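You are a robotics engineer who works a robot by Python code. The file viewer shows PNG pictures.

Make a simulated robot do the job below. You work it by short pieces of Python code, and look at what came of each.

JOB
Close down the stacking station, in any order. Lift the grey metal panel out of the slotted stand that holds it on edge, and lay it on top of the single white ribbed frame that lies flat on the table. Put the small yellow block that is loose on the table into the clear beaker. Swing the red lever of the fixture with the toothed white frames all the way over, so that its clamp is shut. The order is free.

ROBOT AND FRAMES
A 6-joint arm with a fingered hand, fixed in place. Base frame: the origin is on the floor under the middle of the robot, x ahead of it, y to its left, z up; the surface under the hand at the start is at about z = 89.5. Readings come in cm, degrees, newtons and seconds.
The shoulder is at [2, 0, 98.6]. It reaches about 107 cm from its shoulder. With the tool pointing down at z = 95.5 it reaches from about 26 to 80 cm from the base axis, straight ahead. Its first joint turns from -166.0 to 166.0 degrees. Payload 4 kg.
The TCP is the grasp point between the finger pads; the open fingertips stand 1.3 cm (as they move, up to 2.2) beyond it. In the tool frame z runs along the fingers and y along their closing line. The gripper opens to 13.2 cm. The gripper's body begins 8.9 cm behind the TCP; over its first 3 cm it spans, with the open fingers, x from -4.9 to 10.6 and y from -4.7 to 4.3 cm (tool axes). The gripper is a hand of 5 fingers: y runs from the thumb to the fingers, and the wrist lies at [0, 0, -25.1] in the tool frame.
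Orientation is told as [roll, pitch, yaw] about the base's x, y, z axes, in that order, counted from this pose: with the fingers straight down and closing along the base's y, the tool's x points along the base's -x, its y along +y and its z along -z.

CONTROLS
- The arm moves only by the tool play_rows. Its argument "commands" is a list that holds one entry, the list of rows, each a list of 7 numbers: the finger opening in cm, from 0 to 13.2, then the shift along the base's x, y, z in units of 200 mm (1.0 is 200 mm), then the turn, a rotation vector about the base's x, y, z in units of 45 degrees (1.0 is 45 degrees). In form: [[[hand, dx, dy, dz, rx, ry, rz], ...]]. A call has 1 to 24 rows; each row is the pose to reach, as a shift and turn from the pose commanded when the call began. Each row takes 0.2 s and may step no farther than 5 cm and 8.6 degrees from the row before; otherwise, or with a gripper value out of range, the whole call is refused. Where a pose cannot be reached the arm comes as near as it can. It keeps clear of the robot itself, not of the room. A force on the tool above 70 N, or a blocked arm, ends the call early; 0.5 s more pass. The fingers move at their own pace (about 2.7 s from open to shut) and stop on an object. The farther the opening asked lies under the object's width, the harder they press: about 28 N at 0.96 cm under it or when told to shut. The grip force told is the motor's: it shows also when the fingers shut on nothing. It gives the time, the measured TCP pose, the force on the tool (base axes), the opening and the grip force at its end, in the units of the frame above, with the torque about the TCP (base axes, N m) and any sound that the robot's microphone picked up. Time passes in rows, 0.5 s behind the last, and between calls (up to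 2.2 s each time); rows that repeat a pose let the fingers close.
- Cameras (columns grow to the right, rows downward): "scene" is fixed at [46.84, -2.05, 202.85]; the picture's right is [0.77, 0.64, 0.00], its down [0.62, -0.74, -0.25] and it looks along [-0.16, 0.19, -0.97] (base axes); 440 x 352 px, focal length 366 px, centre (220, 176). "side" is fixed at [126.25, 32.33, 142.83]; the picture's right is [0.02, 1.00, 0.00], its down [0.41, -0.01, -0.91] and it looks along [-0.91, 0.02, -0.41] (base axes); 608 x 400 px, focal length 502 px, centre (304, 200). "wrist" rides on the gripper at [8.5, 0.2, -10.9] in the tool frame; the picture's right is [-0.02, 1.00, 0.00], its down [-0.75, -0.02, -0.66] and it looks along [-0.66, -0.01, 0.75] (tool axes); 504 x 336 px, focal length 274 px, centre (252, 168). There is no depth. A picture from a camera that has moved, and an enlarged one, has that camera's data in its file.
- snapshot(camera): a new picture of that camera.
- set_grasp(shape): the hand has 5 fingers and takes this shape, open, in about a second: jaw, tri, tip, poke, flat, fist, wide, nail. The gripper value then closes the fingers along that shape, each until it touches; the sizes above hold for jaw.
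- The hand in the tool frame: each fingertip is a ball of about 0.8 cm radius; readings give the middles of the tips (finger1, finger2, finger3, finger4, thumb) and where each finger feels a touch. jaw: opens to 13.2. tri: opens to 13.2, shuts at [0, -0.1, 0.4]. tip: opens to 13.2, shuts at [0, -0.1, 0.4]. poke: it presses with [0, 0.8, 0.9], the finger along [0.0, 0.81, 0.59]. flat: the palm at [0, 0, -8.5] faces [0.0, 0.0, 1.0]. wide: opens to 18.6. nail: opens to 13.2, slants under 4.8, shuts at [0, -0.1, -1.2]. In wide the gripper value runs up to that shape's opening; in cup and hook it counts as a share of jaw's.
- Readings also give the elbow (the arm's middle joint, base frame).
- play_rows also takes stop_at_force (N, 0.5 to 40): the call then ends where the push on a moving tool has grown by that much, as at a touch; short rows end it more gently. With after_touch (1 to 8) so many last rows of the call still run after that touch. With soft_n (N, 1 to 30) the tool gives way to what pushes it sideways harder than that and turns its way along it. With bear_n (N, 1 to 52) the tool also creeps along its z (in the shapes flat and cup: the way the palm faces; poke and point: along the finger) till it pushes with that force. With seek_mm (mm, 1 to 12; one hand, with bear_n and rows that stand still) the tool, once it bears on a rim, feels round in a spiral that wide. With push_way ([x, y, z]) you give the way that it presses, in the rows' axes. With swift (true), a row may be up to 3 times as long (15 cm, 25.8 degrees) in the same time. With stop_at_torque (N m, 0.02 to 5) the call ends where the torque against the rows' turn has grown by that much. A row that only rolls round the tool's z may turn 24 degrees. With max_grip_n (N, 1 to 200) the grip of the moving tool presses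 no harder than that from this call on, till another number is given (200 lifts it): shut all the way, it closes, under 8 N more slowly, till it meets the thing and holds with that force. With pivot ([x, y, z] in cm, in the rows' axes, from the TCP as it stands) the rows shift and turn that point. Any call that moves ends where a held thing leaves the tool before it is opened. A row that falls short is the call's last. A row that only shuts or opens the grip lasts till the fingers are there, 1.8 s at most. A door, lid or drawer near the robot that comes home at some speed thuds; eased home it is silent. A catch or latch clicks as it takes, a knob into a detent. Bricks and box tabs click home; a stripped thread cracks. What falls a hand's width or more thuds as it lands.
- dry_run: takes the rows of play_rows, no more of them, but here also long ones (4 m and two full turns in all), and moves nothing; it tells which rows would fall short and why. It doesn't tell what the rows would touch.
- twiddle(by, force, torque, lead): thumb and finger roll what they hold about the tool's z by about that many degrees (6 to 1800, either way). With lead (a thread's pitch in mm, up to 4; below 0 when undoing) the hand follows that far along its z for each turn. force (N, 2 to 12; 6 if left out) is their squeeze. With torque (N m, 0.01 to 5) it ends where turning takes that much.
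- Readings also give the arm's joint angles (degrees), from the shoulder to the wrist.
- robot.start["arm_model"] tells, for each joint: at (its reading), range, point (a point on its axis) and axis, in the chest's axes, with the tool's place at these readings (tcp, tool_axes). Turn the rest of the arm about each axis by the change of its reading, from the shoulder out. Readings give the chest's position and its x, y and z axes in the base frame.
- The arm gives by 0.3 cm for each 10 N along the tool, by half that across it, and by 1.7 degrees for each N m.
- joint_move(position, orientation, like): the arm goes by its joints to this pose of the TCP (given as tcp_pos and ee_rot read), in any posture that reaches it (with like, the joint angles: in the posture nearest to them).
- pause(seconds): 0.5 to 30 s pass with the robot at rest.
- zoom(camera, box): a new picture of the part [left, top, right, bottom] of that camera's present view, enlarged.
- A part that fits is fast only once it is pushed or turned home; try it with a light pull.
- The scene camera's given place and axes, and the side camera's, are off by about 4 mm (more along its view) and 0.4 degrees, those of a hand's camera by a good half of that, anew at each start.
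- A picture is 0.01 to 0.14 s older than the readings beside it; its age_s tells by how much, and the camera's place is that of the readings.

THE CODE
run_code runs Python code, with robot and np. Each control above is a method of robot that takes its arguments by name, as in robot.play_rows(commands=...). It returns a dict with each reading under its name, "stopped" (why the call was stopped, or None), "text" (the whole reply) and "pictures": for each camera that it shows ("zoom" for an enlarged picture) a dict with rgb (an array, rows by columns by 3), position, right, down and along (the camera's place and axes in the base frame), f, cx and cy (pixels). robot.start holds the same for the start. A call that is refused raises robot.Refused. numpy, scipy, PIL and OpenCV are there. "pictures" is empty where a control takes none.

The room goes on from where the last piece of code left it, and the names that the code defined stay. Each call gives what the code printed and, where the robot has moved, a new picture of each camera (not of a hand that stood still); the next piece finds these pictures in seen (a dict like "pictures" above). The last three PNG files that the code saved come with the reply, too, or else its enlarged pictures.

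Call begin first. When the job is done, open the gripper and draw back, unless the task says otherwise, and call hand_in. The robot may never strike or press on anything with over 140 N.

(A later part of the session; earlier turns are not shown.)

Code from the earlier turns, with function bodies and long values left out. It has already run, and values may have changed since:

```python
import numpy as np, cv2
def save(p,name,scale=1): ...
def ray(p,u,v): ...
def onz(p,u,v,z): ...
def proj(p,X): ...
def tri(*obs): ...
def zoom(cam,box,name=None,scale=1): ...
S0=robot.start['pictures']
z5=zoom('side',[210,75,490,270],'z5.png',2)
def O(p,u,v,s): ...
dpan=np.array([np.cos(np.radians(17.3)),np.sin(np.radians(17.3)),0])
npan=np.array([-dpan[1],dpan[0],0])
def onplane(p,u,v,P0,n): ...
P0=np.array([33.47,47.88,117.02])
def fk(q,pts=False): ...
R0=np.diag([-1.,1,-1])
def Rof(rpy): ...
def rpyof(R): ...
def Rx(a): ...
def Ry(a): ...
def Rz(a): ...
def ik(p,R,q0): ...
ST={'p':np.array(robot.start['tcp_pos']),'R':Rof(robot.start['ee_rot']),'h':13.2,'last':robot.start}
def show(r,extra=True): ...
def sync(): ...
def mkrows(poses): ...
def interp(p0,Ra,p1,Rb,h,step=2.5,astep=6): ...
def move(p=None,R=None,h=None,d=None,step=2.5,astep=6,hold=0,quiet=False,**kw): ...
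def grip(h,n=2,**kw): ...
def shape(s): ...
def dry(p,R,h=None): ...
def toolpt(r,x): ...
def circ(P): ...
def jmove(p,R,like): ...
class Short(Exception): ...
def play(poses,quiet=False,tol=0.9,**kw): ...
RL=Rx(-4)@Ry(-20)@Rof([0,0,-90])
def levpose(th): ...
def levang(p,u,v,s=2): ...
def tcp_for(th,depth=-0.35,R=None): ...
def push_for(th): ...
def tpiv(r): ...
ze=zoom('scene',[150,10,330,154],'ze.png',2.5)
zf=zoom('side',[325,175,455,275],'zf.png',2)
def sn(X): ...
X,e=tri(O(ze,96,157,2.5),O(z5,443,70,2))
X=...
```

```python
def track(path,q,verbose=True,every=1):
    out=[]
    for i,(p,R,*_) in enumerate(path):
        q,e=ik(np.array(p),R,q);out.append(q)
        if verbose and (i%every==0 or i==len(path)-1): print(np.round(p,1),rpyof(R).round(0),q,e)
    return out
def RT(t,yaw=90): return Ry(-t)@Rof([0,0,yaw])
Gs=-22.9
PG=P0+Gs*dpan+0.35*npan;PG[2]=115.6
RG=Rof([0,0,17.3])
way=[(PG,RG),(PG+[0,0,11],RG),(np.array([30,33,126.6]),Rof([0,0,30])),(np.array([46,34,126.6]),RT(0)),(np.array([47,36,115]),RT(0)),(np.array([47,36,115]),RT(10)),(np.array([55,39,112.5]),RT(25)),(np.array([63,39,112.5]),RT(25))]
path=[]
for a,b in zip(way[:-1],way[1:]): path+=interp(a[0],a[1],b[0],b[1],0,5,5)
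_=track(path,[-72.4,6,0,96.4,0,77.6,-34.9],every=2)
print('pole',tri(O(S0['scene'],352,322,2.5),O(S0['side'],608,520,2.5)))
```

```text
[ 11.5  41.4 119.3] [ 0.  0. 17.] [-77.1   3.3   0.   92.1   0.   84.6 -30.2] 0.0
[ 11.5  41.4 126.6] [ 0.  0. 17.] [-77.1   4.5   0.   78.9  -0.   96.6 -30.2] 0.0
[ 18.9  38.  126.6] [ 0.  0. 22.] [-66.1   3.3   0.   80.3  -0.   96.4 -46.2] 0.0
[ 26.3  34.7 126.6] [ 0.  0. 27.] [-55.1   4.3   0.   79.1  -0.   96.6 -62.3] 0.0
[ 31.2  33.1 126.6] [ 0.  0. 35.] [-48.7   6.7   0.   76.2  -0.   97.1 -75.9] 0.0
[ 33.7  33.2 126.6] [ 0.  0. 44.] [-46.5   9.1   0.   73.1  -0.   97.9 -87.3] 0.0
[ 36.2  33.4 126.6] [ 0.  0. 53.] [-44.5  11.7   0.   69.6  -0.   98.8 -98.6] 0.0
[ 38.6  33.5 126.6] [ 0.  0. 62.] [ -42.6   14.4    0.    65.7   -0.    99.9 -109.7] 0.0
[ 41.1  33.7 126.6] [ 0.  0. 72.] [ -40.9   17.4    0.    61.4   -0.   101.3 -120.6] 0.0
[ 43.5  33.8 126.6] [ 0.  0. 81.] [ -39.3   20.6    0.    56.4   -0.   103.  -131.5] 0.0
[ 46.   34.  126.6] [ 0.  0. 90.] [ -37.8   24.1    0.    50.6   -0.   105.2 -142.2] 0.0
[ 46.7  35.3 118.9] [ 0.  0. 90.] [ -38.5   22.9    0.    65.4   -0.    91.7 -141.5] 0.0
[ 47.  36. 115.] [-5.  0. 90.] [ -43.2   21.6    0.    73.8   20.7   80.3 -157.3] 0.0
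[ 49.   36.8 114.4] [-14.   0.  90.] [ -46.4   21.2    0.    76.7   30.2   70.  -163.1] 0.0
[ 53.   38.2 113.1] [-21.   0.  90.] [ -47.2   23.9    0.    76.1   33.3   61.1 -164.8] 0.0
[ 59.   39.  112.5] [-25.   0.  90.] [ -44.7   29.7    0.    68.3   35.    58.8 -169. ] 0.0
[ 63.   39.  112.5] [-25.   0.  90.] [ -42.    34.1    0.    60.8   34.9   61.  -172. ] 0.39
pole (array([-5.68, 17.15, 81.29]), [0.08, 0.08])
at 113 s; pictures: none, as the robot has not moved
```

```python
move([42,20,112],Rof([0,0,0]),h=6,quiet=True)
move([36,22,123],quiet=True)
move(PG+[0,0,7.4],RG,quiet=True)
r=move(PG+[0,0,4.5],hold=1)
za=zoom('wrist',[102,60,402,260],'za.png',2)
zb=zoom('side',[260,40,420,145],'zb.png',2)
```

```text
time_s: 119.5
tcp_pos: [21.14, 33.83, 122.79]
ee_rot: [0.3, -0.8, 11.9]
contact_force: [0.5, -0.4, 0.5]
ft_torque: [0.01, 0.0, -0.02]
width: 5.93
grasp_force: 0.1
shape: jaw
fingertips: [[3.52, 3.82, 0.56], [1.13, 3.71, 0.49], [-1.2, 3.77, 0.53], [-3.49, 3.84, 0.48], [-0.08, -4.0, 0.33]]
joint angles: [-66.0, -0.9, 0.0, 91.3, 24.2, 88.7, -59.9]
elbow: [3.27, 2.97, 143.99]
out of reach, approached as far as the arm can: row 9 (row 9: the arm would meet the robot's body; short by 2.3 cm and 1.0 degrees)
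joints allow a turn about the tool's z of: [0.0, -140.0]
chest position: [0.02, -0.14, 98.59]
chest axes: [[1.0, 0.0, 0.0], [0.0, 1.0, 0.0], [0.0, 0.0, 1.0]]
Traceback (most recent call last):
  File "code38", line 4, in <module>
    move(PG+[0,0,7.4],RG,quiet=True)
    ~~~~^^^^^^^^^^^^^^^^^^^^^^^^^^^^
  File "code8", line 42, in move
    return play(ps,quiet,**kw)
  File "code23", line 20, in play
    sync();print(r['text']);raise Short('off by %.1f cm %.1f deg'%(err,aerr))
                            ^^^^^^^^^^^^^^^^^^^^^^^^^^^^^^^^^^^^^^^^^^^^^^^^^
Short: off by 12.3 cm 5.5 deg
at 119 s; pictures: scene, wrist, side
```

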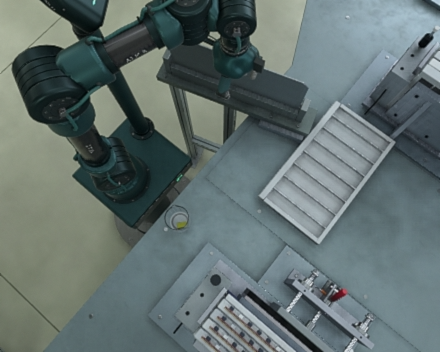

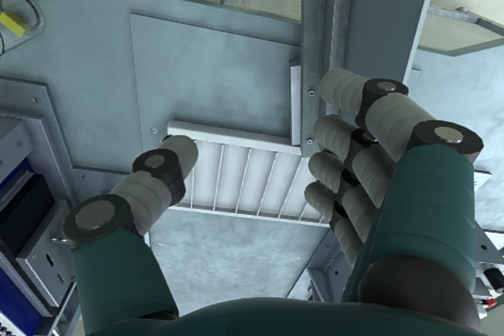

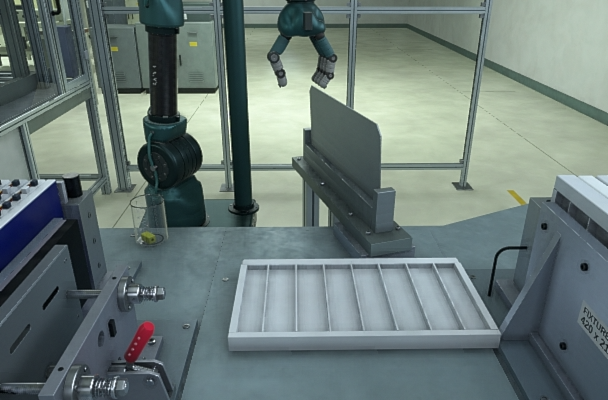

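```python
def dryp(way):
    r=robot.dry_run(commands=[mkrows([(p,R,ST['h']) for p,R in way])]);return r['text']
zs=zoom('scene',[0,0,220,176],'zs.png',2)
def ppt(s,z,n=0.35):
    X=P0+s*dpan+n*npan;X[2]=z;return X
for s in (-23,-19,-15):
  for b in (0,10,20):
    R=Rz(17.3)@Ry(b)@R0
    print(s,b,dryp([(np.array([26,40,123.]),Rof([0,0,12])),(ppt(s,123),R),(ppt(s,115.6),R),(ppt(s,126.5),R)]))
```

```text
-23 0 would fall short: row 2, 3, 4 (row 2: the arm would meet the robot's body; short by 11.0 cm and 4.0 degrees; no clear posture reaches the last pose from here; it does with the tool turned by [14.0, 4.0, 0.0] degrees about the base axes)
fingertips at the last pose, as now bent (base frame): [[7.0, 44.1, 126.0], [9.2, 44.7, 126.0], [11.5, 45.4, 126.0], [13.7, 46.1, 126.0], [12.6, 37.6, 126.2]]
-23 10 would fall short: row 2, 3, 4 (row 2: the arm would meet the robot's body; short by 13.5 cm and 11.0 degrees; no clear posture reaches the last pose from here; it does with the tool turned by [28.0, 9.0, -5.0] degrees about the base axes)
fingertips at the last pose, as now bent (base frame): [[6.9, 44.1, 126.6], [9.1, 44.7, 126.2], [11.4, 45.4, 125.8], [13.5, 46.1, 125.4], [12.5, 37.6, 126.2]]
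-23 20 would fall short: row 2, 3, 4 (row 2: the arm would meet the robot's body; short by 14.0 cm and 20.0 degrees; no clear posture reaches the last pose from here; it does with the tool turned by [25.0, -14.0, -7.0] degrees about the base axes)
fingertips at the last pose, as now bent (base frame): [[7.0, 44.1, 127.3], [9.1, 44.7, 126.5], [11.2, 45.4, 125.6], [13.3, 46.0, 124.9], [12.5, 37.6, 126.3]]
-19 0 would fall short: row 2, 3, 4 (row 2: the arm would meet the robot's body; short by 7.9 cm and 4.0 degrees; no clear posture reaches the last pose from here; it does with the tool turned by [14.0, 4.0, 0.0] degrees about the base axes)
fingertips at the last pose, as now bent (base frame): [[10.8, 45.3, 126.0], [13.0, 45.9, 126.0], [15.3, 46.6, 126.0], [17.5, 47.3, 126.0], [16.4, 38.8, 126.2]]
-19 10 would fall short: row 2, 3, 4 (row 2: the arm would meet the robot's body; short by 10.2 cm and 11.0 degrees; no clear posture reaches the last pose from here; it does with the tool turned by [28.0, 9.0, -5.0] degrees about the base axes)
fingertips at the last pose, as now bent (base frame): [[10.8, 45.3, 126.6], [12.9, 45.9, 126.2], [15.2, 46.6, 125.8], [17.3, 47.3, 125.4], [16.4, 38.8, 126.2]]
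-19 20 would fall short: row 2, 3, 4 (row 2: the arm would meet the robot's body; short by 10.5 cm and 20.0 degrees; no clear posture reaches the last pose from here; it does with the tool turned by [25.0, -14.0, -7.0] degrees about the base axes)
fingertips at the last pose, as now bent (base frame): [[10.8, 45.3, 127.3], [12.9, 45.9, 126.5], [15.0, 46.6, 125.6], [17.1, 47.2, 124.9], [16.3, 38.8, 126.3]]
-15 0 would fall short: row 2, 3, 4 (row 2: the arm would meet the robot's body; short by 5.0 cm and 4.0 degrees; no clear posture reaches the last pose from here; it does with the tool turned by [-14.0, -4.0, 0.0] degrees about the base axes)
fingertips at the last pose, as now bent (base frame): [[14.6, 46.5, 126.0], [16.8, 47.1, 126.0], [19.1, 47.8, 126.0], [21.3, 48.5, 126.0], [20.2, 40.0, 126.2]]
-15 10 would fall short: row 2, 3, 4 (row 2: the arm would meet the robot's body; short by 7.1 cm and 10.0 degrees; no clear posture reaches the last pose from here; it does with the tool turned by [26.0, -14.0, -4.0] degrees about the base axes)
fingertips at the last pose, as now bent (base frame): [[14.6, 46.4, 126.6], [16.7, 47.1, 126.2], [19.0, 47.8, 125.8], [21.2, 48.5, 125.4], [20.2, 40.0, 126.2]]
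-15 20 would fall short: row 2, 3, 4 (row 2: the arm would meet the robot's body; short by 7.4 cm and 19.0 degrees; no clear posture reaches the last pose from here; it does with the tool turned by [-6.0, -13.0, 4.0] degrees about the base axes)
fingertips at the last pose, as now bent (base frame): [[14.6, 46.5, 127.3], [16.7, 47.1, 126.5], [18.9, 47.8, 125.6], [20.9, 48.4, 124.9], [20.1, 40.0, 126.3]]
at 119 s; pictures: scene, wrist, side, zs.png
```

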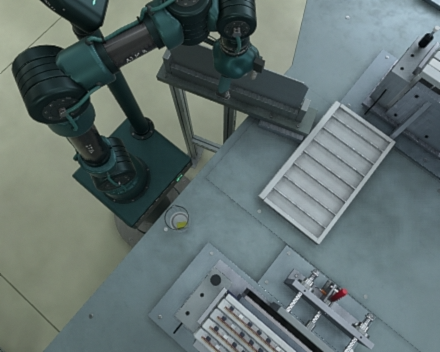

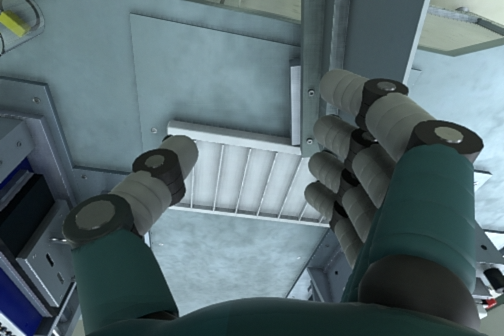

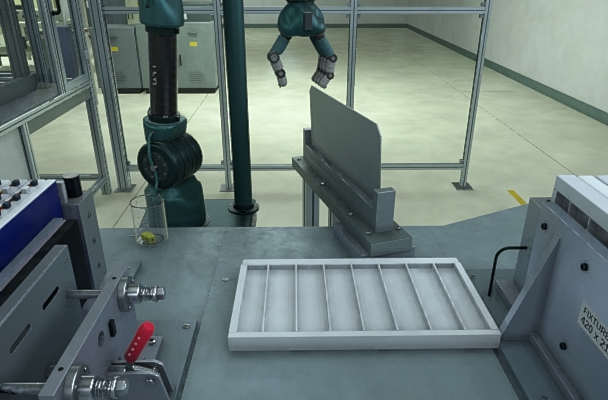

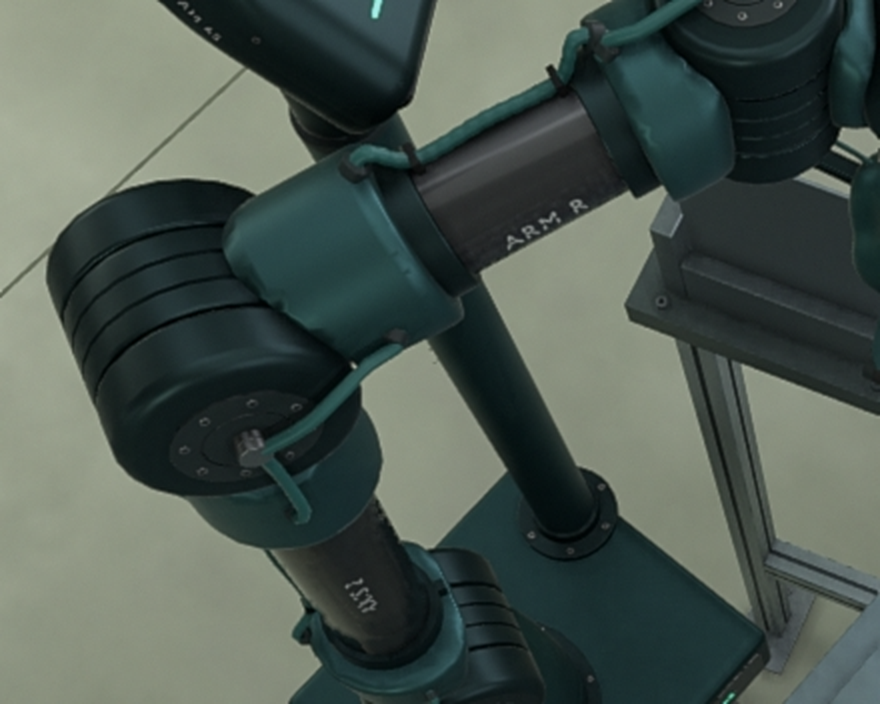

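```python
import time
def stat(p,R):
    t=dryp([(p,R)]).split('\n')[0]
    if 'would fall short' not in t: return 'ok'
    if 'no clear posture' in t: return '--'
    return 'alt'
t0=time.time()
for a in (0,10,20,-10):
  for b in (0,10,-10):
    R=Rz(17.3)@Rx(a)@Ry(b)@R0
    print('lean',a,'inplane',b,[(s,[stat(ppt(s,z),R) for z in (115.6,121,126)]) for s in (-22,-19,-16)],round(time.time()-t0))
```

```text
lean 0 inplane 0 [(-22, ['--', '--', '--']), (-19, ['--', '--', '--']), (-16, ['--', '--', '--'])] 1
lean 0 inplane 10 [(-22, ['ok', '--', '--']), (-19, ['ok', '--', '--']), (-16, ['--', '--', '--'])] 2
lean 0 inplane -10 [(-22, ['--', '--', '--']), (-19, ['--', '--', '--']), (-16, ['--', '--', '--'])] 3
lean 10 inplane 0 [(-22, ['ok', 'ok', '--']), (-19, ['ok', 'alt', '--']), (-16, ['ok', 'alt', '--'])] 4
lean 10 inplane 10 [(-22, ['alt', '--', '--']), (-19, ['alt', '--', '--']), (-16, ['alt', '--', '--'])] 4
lean 10 inplane -10 [(-22, ['--', '--', '--']), (-19, ['--', '--', '--']), (-16, ['ok', '--', '--'])] 5
lean 20 inplane 0 [(-22, ['alt', 'alt', 'alt']), (-19, ['alt', 'alt', 'alt']), (-16, ['alt', 'alt', 'alt'])] 6
lean 20 inplane 10 [(-22, ['alt', 'alt', '--']), (-19, ['alt', 'alt', '--']), (-16, ['alt', 'alt', '--'])] 7
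lean 20 inplane -10 [(-22, ['ok', '--', '--']), (-19, ['ok', '--', '--']), (-16, ['ok', 'ok', 'ok'])] 8
lean -10 inplane 0 [(-22, ['--', '--', '--']), (-19, ['alt', '--', '--']), (-16, ['alt', '--', '--'])] 9
lean -10 inplane 10 [(-22, ['--', '--', '--']), (-19, ['--', '--', '--']), (-16, ['--', '--', 'alt'])] 9
lean -10 inplane -10 [(-22, ['--', '--', '--']), (-19, ['--', '--', '--']), (-16, ['--', 'alt', '--'])] 10
at 119 s; pictures: scene, wrist, side
```

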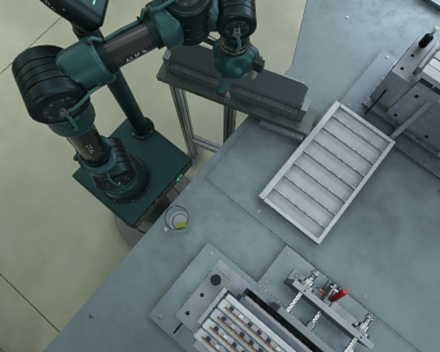

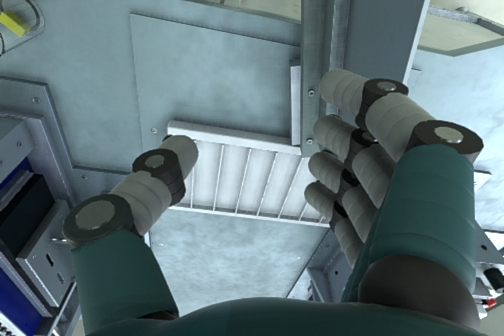

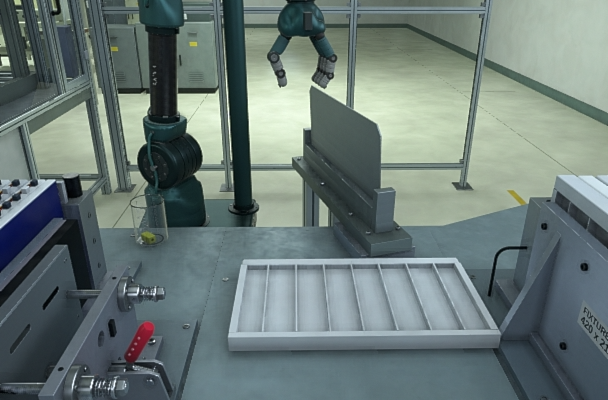

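```python
for a,b in ((0,0),(0,10),(10,0),(15,0),(20,0),(20,-10),(20,10),(-10,0)):
    R=Rz(17.3)@Rx(a)@Ry(b)@R0
    for z in (115.6,121,126):
        q,e=ik(ppt(-19,z),R,[-70,0,0,100,0,60,-35]);_,_,P=fk(q,True)
        print(a,b,z,q,e,'elbow',P[2].round(0),'j4',P[3].round(0),stat(ppt(-19,z),R))
print(dryp([(ppt(-19,126),Rz(17.3)@Rx(20)@R0)]))
```

```text
0 0 115.6 [-72.8   6.1   0.   94.6  -0.   79.3 -34.5] 0.0 elbow [  5.   8. 143.] j4 [ 13.  35. 142.] --
0 0 121 [-72.8   6.1   0.   85.9   0.   88.  -34.5] 0.0 elbow [  5.   8. 143.] j4 [ 13.  35. 146.] --
0 0 126 [-72.8   7.1   0.   76.6  -0.   96.3 -34.5] 0.0 elbow [  5.   9. 143.] j4 [ 13.  35. 150.] --
0 10 115.6 [-58.4  17.4   0.   81.4 -79.5  83.3  30.1] 0.0 elbow [ 11.  15. 141.] j4 [ 26.  38. 141.] ok
0 10 121 [-58.3  14.6   0.   78.9 -84.   83.4  35. ] 3.31 elbow [ 10.  13. 142.] j4 [ 25.  36. 144.] --
0 10 126 [-74.   12.2   0.   70.2  32.8 105.5 -65.5] 0.0 elbow [  6.  13. 142.] j4 [ 13.  38. 150.] --
10 0 115.6 [-65.6   2.2   0.  100.  -19.   69.2 -23.4] 0.0 elbow [  4.   5. 144.] j4 [ 16.  30. 142.] ok
10 0 121 [-62.9   3.    0.   90.4 -33.6  77.3 -11. ] 0.0 elbow [  5.   6. 144.] j4 [ 17.  30. 146.] alt
10 0 126 [-57.7  10.3   0.   72.6 -84.   82.4  35. ] 0.93 elbow [  8.  10. 143.] j4 [ 23.  33. 150.] --
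15 0 115.6 [-62.4   0.5   0.  102.9 -24.5  63.8 -21.7] 0.0 elbow [  4.   4. 144.] j4 [ 17.  28. 142.] alt
15 0 121 [-60.1   1.1   0.   93.4 -37.   71.6 -10.7] 0.0 elbow [  4.   4. 144.] j4 [ 18.  28. 146.] alt
15 0 126 [-55.7   6.9   0.   77.3 -72.9  77.8  21.9] 0.0 elbow [  7.   8. 143.] j4 [ 22.  30. 150.] alt
20 0 115.6 [-59.3  -1.1   0.  105.8 -28.9  58.3 -21.1] 0.0 elbow [  4.   3. 144.] j4 [ 18.  26. 141.] alt
20 0 121 [-57.3  -0.7   0.   96.6 -39.7  65.8 -11.1] 0.0 elbow [  4.   3. 144.] j4 [ 19.  26. 145.] alt
20 0 126 [-54.3   2.5   0.   84.2 -60.7  71.8   8.2] 0.0 elbow [  6.   5. 144.] j4 [ 21.  27. 149.] alt
20 -10 115.6 [-69.3  -5.4   0.  110.4  -6.7  52.8 -30.1] 0.0 elbow [  2.  -0. 144.] j4 [ 12.  25. 141.] ok
20 -10 121 [-68.8  -5.8   0.  102.3  -8.9  61.4 -28.1] 0.0 elbow [  2.  -1. 144.] j4 [ 12.  25. 145.] --
20 -10 126 [-67.8  -5.3   0.   93.7 -13.2  69.3 -24.5] 0.0 elbow [  2.  -0. 144.] j4 [ 12.  25. 149.] --
20 10 115.6 [-51.7   5.2   0.  100.  -52.5  61.7  -7.9] 0.0 elbow [  7.   6. 144.] j4 [ 24.  28. 140.] alt
20 10 121 [-49.8   7.7   0.   87.8 -72.   66.6  11.6] 0.0 elbow [  9.   8. 143.] j4 [ 26.  29. 145.] alt
20 10 126 [-49.6   8.7   0.   79.  -84.   67.6  25.5] 1.75 elbow [  9.   8. 143.] j4 [ 27.  29. 148.] --
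-10 0 115.6 [-85.5  17.6   0.   81.6  77.1  86.3 -98.7] 0.65 elbow [  3.  17. 141.] j4 [  6.  45. 140.] alt
-10 0 121 [-69.4  13.1   0.   77.3 -39.4  99.7   1.6] 0.0 elbow [  7.  13. 142.] j4 [ 17.  39. 146.] --
-10 0 126 [-72.3  12.7   0.   69.7 -20.1 106.8 -15.3] 0.0 elbow [  6.  13. 142.] j4 [ 14.  38. 150.] --
would fall short: row 1 (row 1: the arm can't take that pose from this posture; short by 10.9 cm and 21.0 degrees; another posture of the arm reaches the last pose)
fingertips at the last pose, as now bent (base frame): [[10.8, 45.2, 126.9], [13.0, 45.9, 126.9], [15.3, 46.6, 126.9], [17.5, 47.3, 126.9], [16.3, 39.2, 124.4]]
at 119 s; pictures: scene, wrist, side
```

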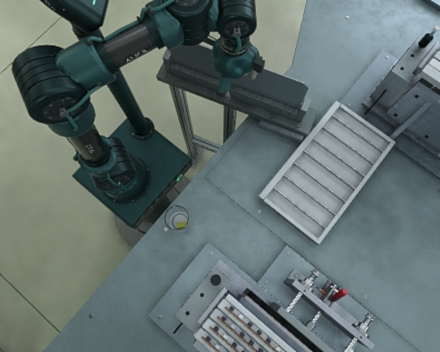

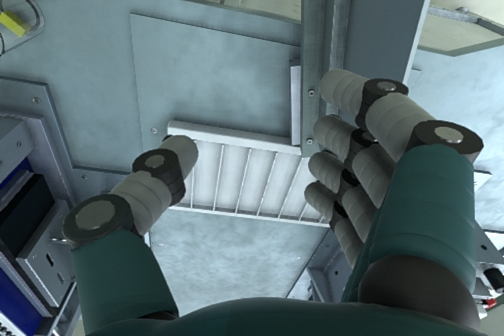

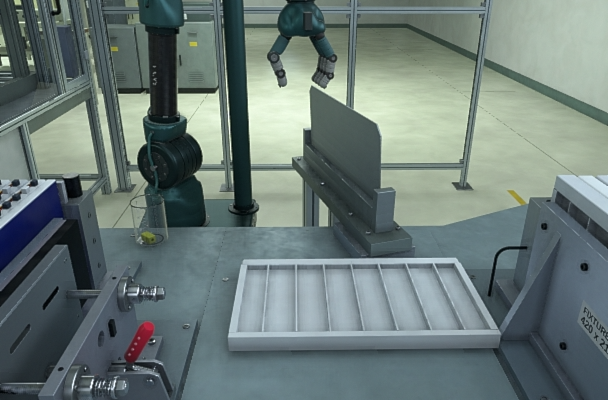

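```python
RG=Rz(17.3)@Rx(20)@R0
Gs=-22.0
A=lambda *x: np.array(x,float)
appr=[(A(30,27,122),Rof([0,0,10])),(A(36,24,112),Rof([0,0,10])),(A(36,26,112),RG),(A(30,32,123),RG),(ppt(Gs,123,-1.5),RG)]
way=appr+[(ppt(Gs,115.6),RG),(ppt(Gs,126.3,-1),RG),(A(30,32,126.3),RG),(A(42,27,115),RG),(A(46,27,114),Rof([0,0,50])),(A(49,32,114),RT(0)),(A(50,36,114),RT(15)),(A(54,39,110),RT(25)),(A(46,39,99),RT(35)),(A(44,39,94.5),RT(48))]
print(dryp(way))
path=[]
for a,b in zip(way[1:-1],way[2:]): path+=interp(a[0],a[1],b[0],b[1],0,4,4)
_=track(path,[-35,0,0,110,0,70,-65],every=3)
```

```text
would fall short: row 8, 9 (row 8: joint 4 at its end (1 is at the shoulder); short by 7.4 cm and 0.0 degrees; another posture of the arm reaches the last pose)
fingertips at the last pose, as now bent (base frame): [[41.8, 35.6, 91.4], [41.8, 37.9, 91.4], [41.8, 40.3, 91.4], [41.9, 42.6, 91.4], [46.9, 39.1, 97.3]]
[ 36.   24.3 112. ] [ 3.  0. 11.] [-31.8   2.7   0.  104.6 -10.   71.4 -59.8] 0.0
[ 36.   25.3 112. ] [13.  0. 15.] [-22.6   3.4   0.  105.5 -34.   65.8 -50.5] 0.0
[ 34.5  27.5 114.8] [20.  0. 17.] [-19.6   3.9   0.  102.5 -50.9  63.9 -39.7] 0.0
[ 30.  32. 123.] [20.  0. 17.] [-25.9   5.8   0.   85.8 -77.   69.7  -4.7] 0.0
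[ 19.7  36.7 123. ] [20.  0. 17.] [-43.1  -2.    0.   94.9 -57.6  68.6  -7.1] 0.0
[ 12.6  40.8 119.3] [20.  0. 17.] [-60.5  -4.5   0.  103.4 -33.5  63.2 -14.4] 0.0
[ 12.6  40.8 122.7] [20.  0. 17.] [-58.8  -3.7   0.   96.9 -42.5  67.7  -6.4] 0.0
[ 19.7  37.  126.3] [20.  0. 17.] [-41.8   1.6   0.   84.6 -75.8  71.3  10.9] 0.0
[ 30.   32.  126.3] [20.  0. 17.] [-25.9   6.2   0.   80.7 -84.   70.1   3.6] 1.44
[ 37.2  29.  119.5] [20.  0. 17.] [-18.4  10.4   0.   86.3 -71.4  68.9 -18.6] 0.0
[ 42.4  27.  114.9] [18. -1. 21.] [-16.   13.9   0.   88.6 -58.3  68.7 -38.3] 0.0
[ 43.6  27.  114.6] [12. -1. 30.] [-19.4  15.3   0.   85.7 -51.   74.4 -51.2] 0.0
[ 44.8  27.  114.3] [ 6. -1. 40.] [-24.3  15.1   0.   85.1 -32.1  78.5 -74.4] 0.0
[ 46.  27. 114.] [ 0.  0. 50.] [ -31.7   15.2    0.    84.9   -0.    79.9 -108.3] 0.0
[ 46.9  28.5 114. ] [ 0.  0. 62.] [ -32.5   17.2    0.    81.9   -0.    80.9 -119.5] 0.0
[ 47.8  30.  114. ] [ 0.  0. 74.] [ -33.4   19.3    0.    78.7    0.    81.9 -130.6] 0.0
[ 48.7  31.5 114. ] [ 0.  0. 86.] [ -34.1   21.5    0.    75.4    0.    83.1 -141.9] 0.0
[ 49.5  34.  114. ] [-7.  0. 90.] [ -40.7   21.4    0.    76.    20.7   76.  -159.6] 0.0
[ 51.3  37.  112.7] [-18.   0.  90.] [ -46.2   21.9    0.    79.2   29.7   62.8 -162.2] 0.0
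[ 52.   39.  107.2] [-27.   0.  90.] [ -49.9   22.5    0.    90.    29.9   44.9 -155.6] 0.0
[46. 39. 99.] [-35.   0.  90.] [ -58.2   21.5    0.   110.1   32.3   24.3 -141.8] 0.0
[44.5 39.  95.6] [-45.  -0.  90.] [ -64.4   24.7    0.   118.7   40.2   10.2 -132.6] 0.0
[44.  39.  94.5] [-48.   0.  90.] [ -66.5   26.5    0.   121.2   43.3    6.1 -128.7] 0.0
at 119 s; pictures: scene, wrist, side
```

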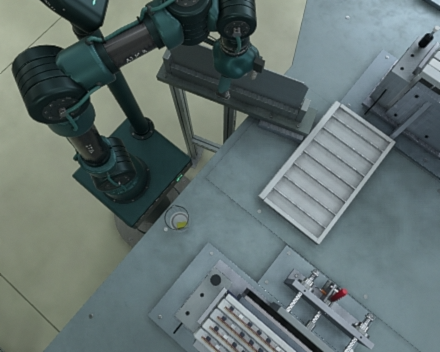

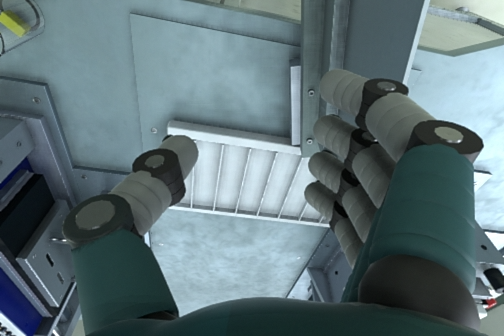

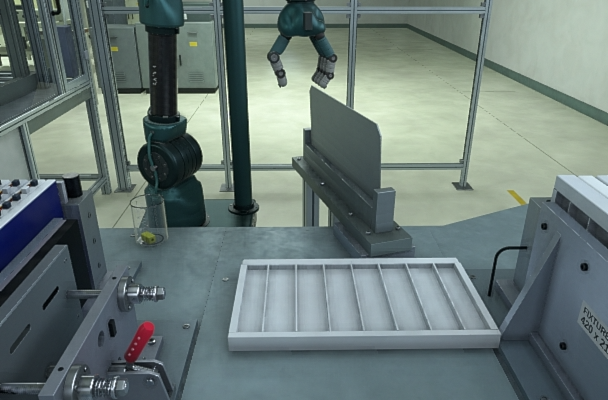

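```python
def RLn(yaw,lean): return Rz(yaw)@Rx(lean)@R0
appr=[(A(30,27,121),Rof([0,0,10])),(A(32,25,112),Rof([0,0,10])),(A(30,26,112),RG),(A(23,32,121.5),RG),(ppt(Gs,121.5,-1.8),RG)]
carry=[(A(20,32,124),RG),(A(32,29,116),RLn(17.3,15)),(A(43,27,114),Rof([0,0,35])),(A(47,29,114),Rof([0,0,65])),(A(49,32,114),RT(0)),(A(50,36,114),RT(15))]
way=appr+[(ppt(Gs,115.6),RG),(ppt(Gs,126.3,-1),RG)]+carry
t=dryp(way);print(t)
path=[]
for a,b in zip(way[1:-1],way[2:]): path+=interp(a[0],a[1],b[0],b[1],0,4,4)
_=track(path,[-35,0,0,110,0,70,-65],every=3)
if 'fall short' not in t:
    for p,R in appr: r=move(p,R,quiet=True)
    r=move(hold=2)
    za=zoom('wrist',[102,60,402,260],'za.png',2)
    zb=zoom('side',[260,40,420,145],'zb.png',2)
```

```text
every row is in reach
fingertips at the last pose, as now bent (base frame): [[46.5, 32.6, 112.6], [46.5, 34.9, 112.6], [46.5, 37.3, 112.6], [46.5, 39.6, 112.6], [54.0, 36.1, 114.8]]
[ 31.7  25.2 112. ] [ 3.  0. 11.] [-36.5  -1.1   0.  108.9  -9.4  70.7 -55.8] 0.0
[ 30.7  25.7 112. ] [13.  0. 15.] [-26.8  -2.2   0.  111.7 -31.8  64.5 -48.5] 0.0
[ 28.2  27.5 114.4] [20.  0. 17.] [-23.9  -3.3   0.  111.  -46.4  62.  -40.1] 0.0
[ 23.   32.  121.5] [20.  0. 17.] [-32.9  -3.7   0.   99.4 -60.7  67.8 -14.7] 0.0
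[ 15.5  37.7 121.5] [20.  0. 17.] [-51.4  -5.4   0.  100.8 -45.4  66.6 -11.3] 0.0
[ 12.4  41.7 115.6] [20.  0. 17.] [-63.   -3.7   0.  108.5 -26.6  57.8 -19.6] 0.0
[ 12.8  40.4 126.3] [20.  0. 17.] [-55.7  -1.5   0.   88.4 -59.1  71.8   7.9] 0.0
[ 20.  32. 124.] [20.  0. 17.] [-34.9  -4.9   0.   96.1 -69.2  69.6  -3.4] 0.0
[ 29.   29.8 118. ] [16.  0. 17.] [-28.5  -0.4   0.  100.8 -50.3  69.1 -29.9] 0.0
[ 35.7  28.3 115.3] [10. -1. 23.] [-28.    5.4   0.   97.  -36.3  73.1 -50. ] 0.0
[ 41.2  27.3 114.3] [ 2. -0. 32.] [-31.7  10.1   0.   91.5 -11.9  77.8 -78.7] 0.0
[ 44.   27.5 114. ] [ 0.  0. 42.] [-33.4  13.3   0.   87.5  -0.   79.1 -99.1] 0.0
[ 45.5  28.2 114. ] [ 0.  0. 54.] [ -33.1   15.5    0.    84.4   -0.    80.1 -110.6] 0.0
[ 47.  29. 114.] [ 0.  0. 65.] [ -32.9   17.7    0.    81.2   -0.    81.1 -122.1] 0.0
[ 47.9  30.3 114. ] [ 0.  0. 76.] [ -33.6   19.6    0.    78.3    0.    82.1 -132.1] 0.0
[ 48.7  31.6 114. ] [ 0.  0. 86.] [ -34.2   21.6    0.    75.2    0.    83.2 -142.3] 0.0
[ 49.5  34.  114. ] [-7.  0. 90.] [ -40.7   21.4    0.    76.    20.7   76.  -159.6] 0.0
[ 50.  36. 114.] [-15.   0.  90.] [ -45.3   20.9    0.    78.    29.3   67.9 -163.1] 0.0
t 127.3 tcp [12.96, 39.66, 121.53] rot [20.1, 0.0, 16.9] F [0.0, 0.2, 1.1] T [0.01, 0.01, 0.02] w 5.94 g 0.0 stop: None
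    mean force: [-0.04, 0.17, 0.02]
    fingertips: [[3.52, 3.82, 0.56], [1.13, 3.71, 0.49], [-1.2, 3.77, 0.53], [-3.49, 3.84, 0.48], [-0.08, -4.0, 0.33]]
    joint angles: [-57.6, -5.2, 0.0, 100.2, -40.7, 66.4, -9.2]
    joints allow a turn about the tool's z of: [180.0, -160.0]
at 127 s; pictures: scene, wrist, side, za.png, zb.png
```

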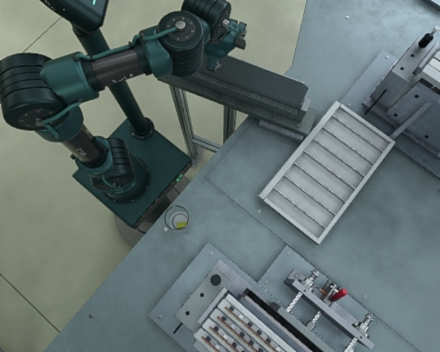

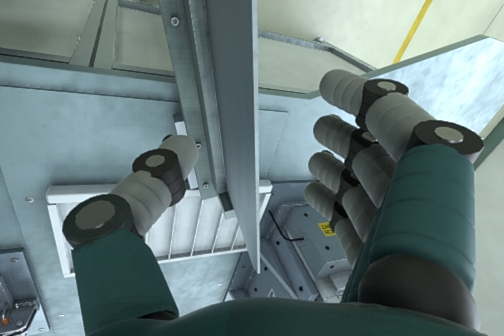

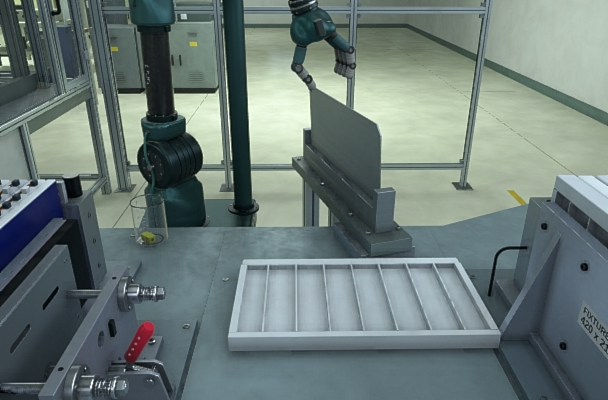

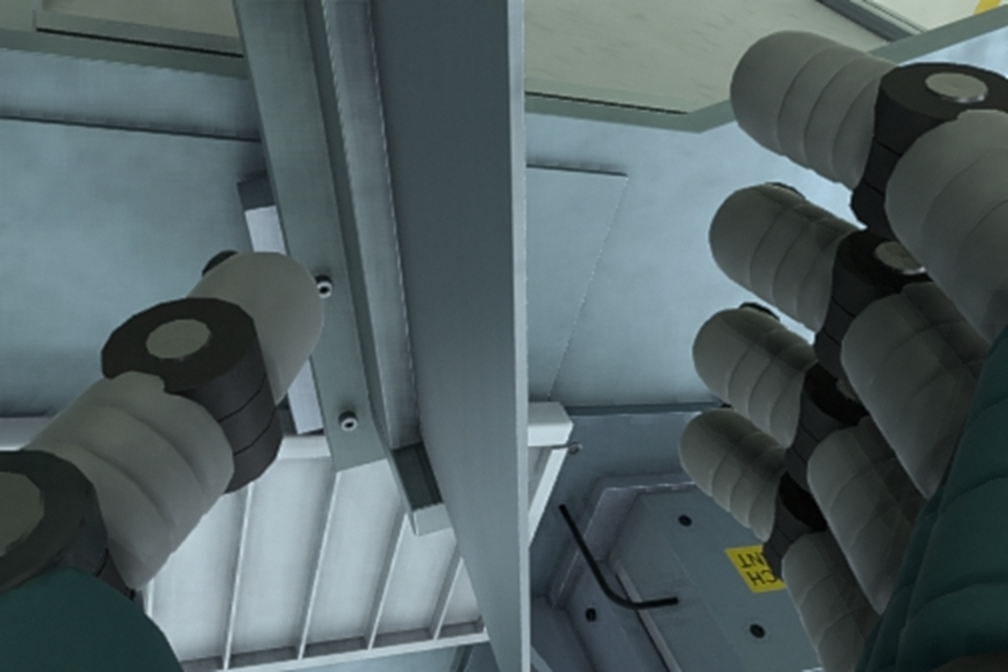

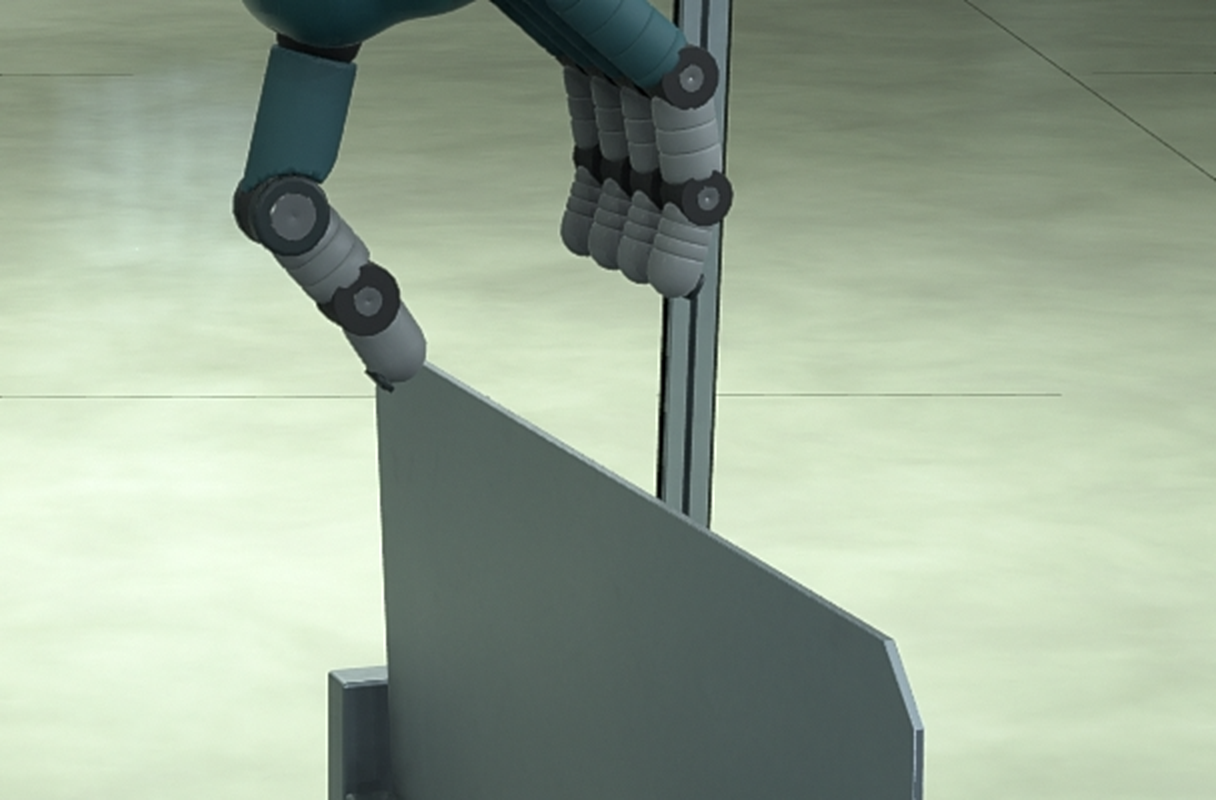

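```python
for uv in [(516,50),(519,330),(523,620)]: print(sn(onz(za,uv[0]/2,uv[1]/2,117.0)))
move(ppt(Gs,118,-0.4),h=4.5,step=1.2,quiet=True)
r=move(ppt(Gs,115.6,0.15),step=0.8,hold=1,stop_at_force=6)
r=grip(1.2,3,max_grip_n=200)
r=grip(0,5)
za=zoom('wrist',[132,60,372,220],'za.png',2)
zb=zoom('side',[280,50,400,129],'zb.png',2)
```

```text
[-24.08   0.18 117.  ]
[-1.767e+01  1.100e-01  1.170e+02]
[-6.29e+00  2.00e-02  1.17e+02]
t 130.0 tcp [12.34, 41.5, 115.7] rot [20.1, 0.1, 16.9] F [-0.4, -1.4, -1.0] T [0.01, -0.01, -0.01] w 4.48 g 0.0 stop: None
    fingertips: [[3.51, 3.08, 0.45], [1.22, 3.01, 0.5], [-1.2, 2.98, 0.5], [-3.44, 3.1, 0.54], [-0.07, -3.21, 0.3]]
    joint angles: [-62.6, -4.0, 0.0, 108.8, -26.9, 57.9, -19.2]
    joints allow a turn about the tool's z of: [190.0, -150.0]
t 132.2 tcp [12.34, 41.5, 115.72] rot [20.1, 0.0, 16.9] F [0.6, 0.6, 0.6] T [0.02, 0.02, 0.01] w 1.24 g 0.0 stop: None
    mean force: [-0.06, -0.03, 0.05]
    fingertips: [[3.45, 1.43, 0.51], [1.18, 1.41, 0.51], [-1.17, 1.43, 0.59], [-3.48, 1.51, 0.46], [0.02, -1.49, 0.29]]
    joint angles: [-62.6, -4.1, 0.0, 108.7, -26.9, 57.9, -19.2]
    joints allow a turn about the tool's z of: [190.0, -150.0]
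t 134.0 tcp [12.41, 41.44, 115.96] rot [20.0, 0.5, 16.8] F [-2.2, -5.0, 11.5] T [0.07, 0.25, -0.04] w 0.0 g 27.9 stop: None
    mean force: [-1.13, -1.22, 5.15]
    fingertips: [[3.51, 0.65, 0.6], [1.2, 0.72, 0.52], [-1.17, 0.79, 0.62], [-3.47, 0.65, 0.53], [-0.03, -0.85, 0.22]]
    touch: [[3.5, 0.13, 0.39], [1.1, 0.19, 0.42], [-1.24, 0.14, 0.42], [-3.52, 0.24, 0.34], [0.05, -0.06, 0.35]]
    joint angles: [-62.2, -4.1, 0.0, 108.4, -28.1, 58.3, -18.4]
    joints allow a turn about the tool's z of: [190.0, -150.0]
at 134 s; pictures: scene, wrist, side, za.png, zb.png
```

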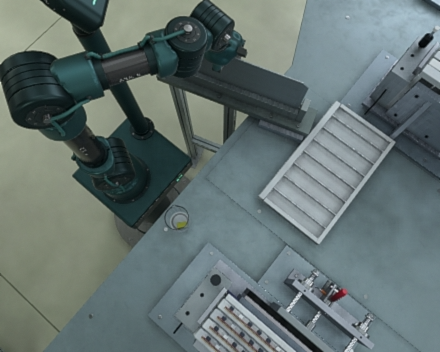

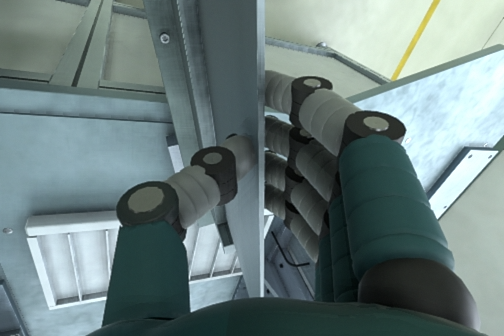

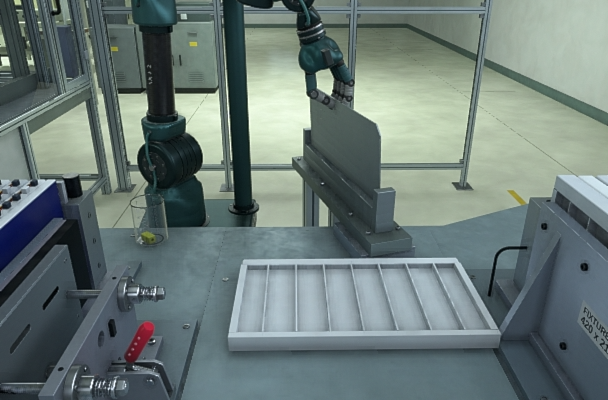

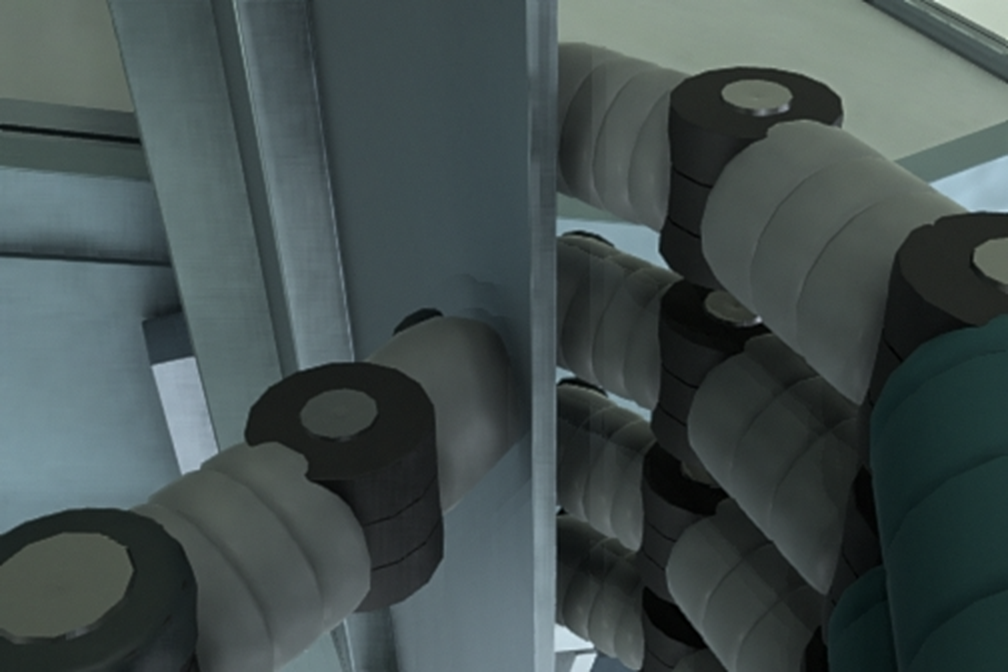

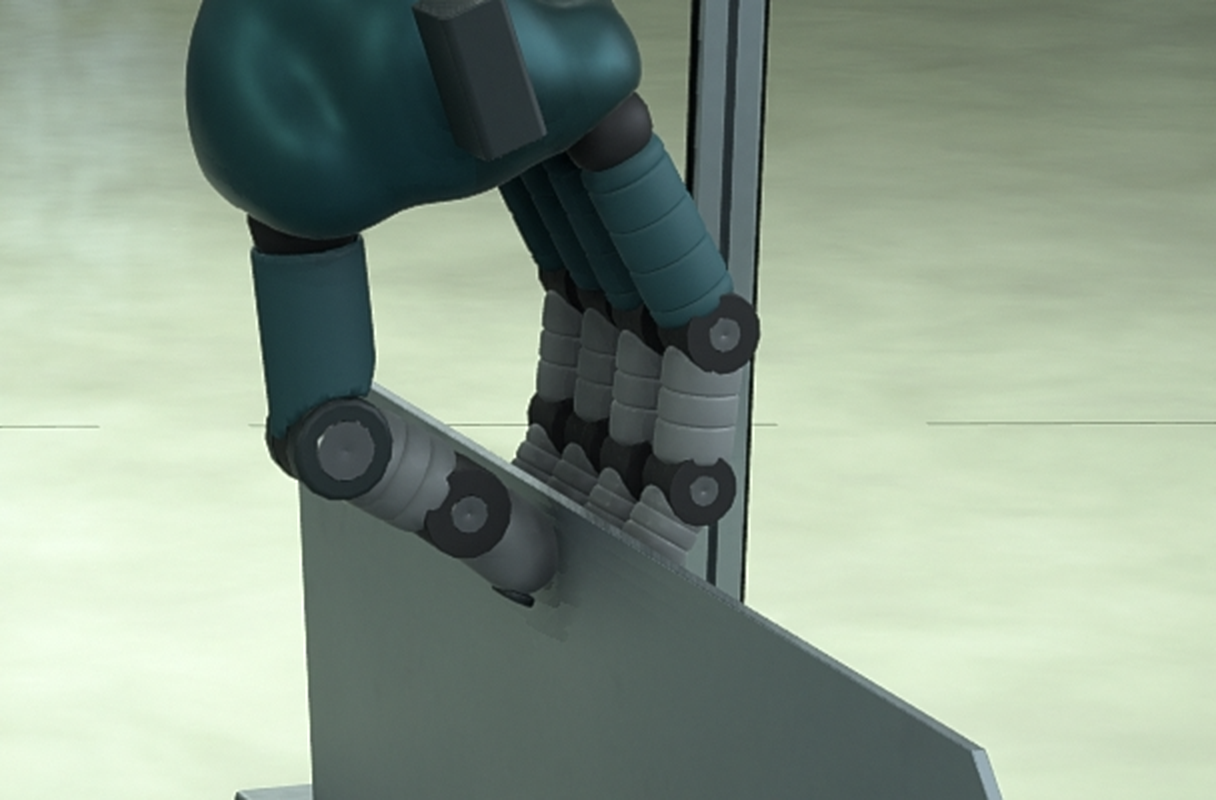

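```python
r=move(ppt(Gs,117.8,0.2),step=0.4,hold=3,stop_at_force=25)
zb=zoom('side',[270,50,430,155],'zb.png',2)
r=robot.pause(seconds=2);show(r)
zc=zoom('side',[270,50,430,155],'zc.png',2)
za=zoom('wrist',[132,60,372,220],'za.png',2)
```

```text
t 136.0 tcp [12.4, 41.52, 117.88] rot [19.6, 0.5, 16.8] F [0.1, -5.0, 2.5] T [-0.19, 0.08, -0.04] w 0.0 g 27.2 stop: None
    mean force: [0.51, -5.2, 2.63]
    fingertips: [[3.51, 0.57, 0.64], [1.2, 0.72, 0.52], [-1.17, 0.79, 0.62], [-3.47, 0.65, 0.53], [-0.03, -0.85, 0.22]]
    touch: [[3.52, 0.11, 0.36], [1.12, 0.12, 0.4], [-1.28, 0.13, 0.29], [-3.56, 0.21, 0.32], [-0.07, -0.19, 0.38]]
    joint angles: [-61.9, -3.8, 0.0, 104.8, -30.6, 61.6, -15.5]
    joints allow a turn about the tool's z of: [180.0, -150.0]
t 138.0 tcp [12.42, 41.52, 117.87] rot [19.6, 0.4, 16.8] F [0.3, -5.8, 1.3] T [-0.19, 0.03, -0.06] w 0.0 g 28.1 stop: None
    mean force: [0.81, -5.34, 1.85]
    fingertips: [[3.51, 0.57, 0.64], [1.2, 0.72, 0.52], [-1.17, 0.79, 0.62], [-3.47, 0.65, 0.53], [-0.03, -0.85, 0.22]]
    touch: [[3.51, 0.05, 0.41], [1.05, 0.1, 0.37], [-1.19, 0.15, 0.38], [-3.48, 0.26, 0.33], [-0.05, -0.16, 0.44]]
    joint angles: [-62.1, -3.8, 0.0, 104.9, -30.2, 61.6, -15.8]
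at 138 s; pictures: scene, wrist, side, zb.png, zc.png, za.png
```

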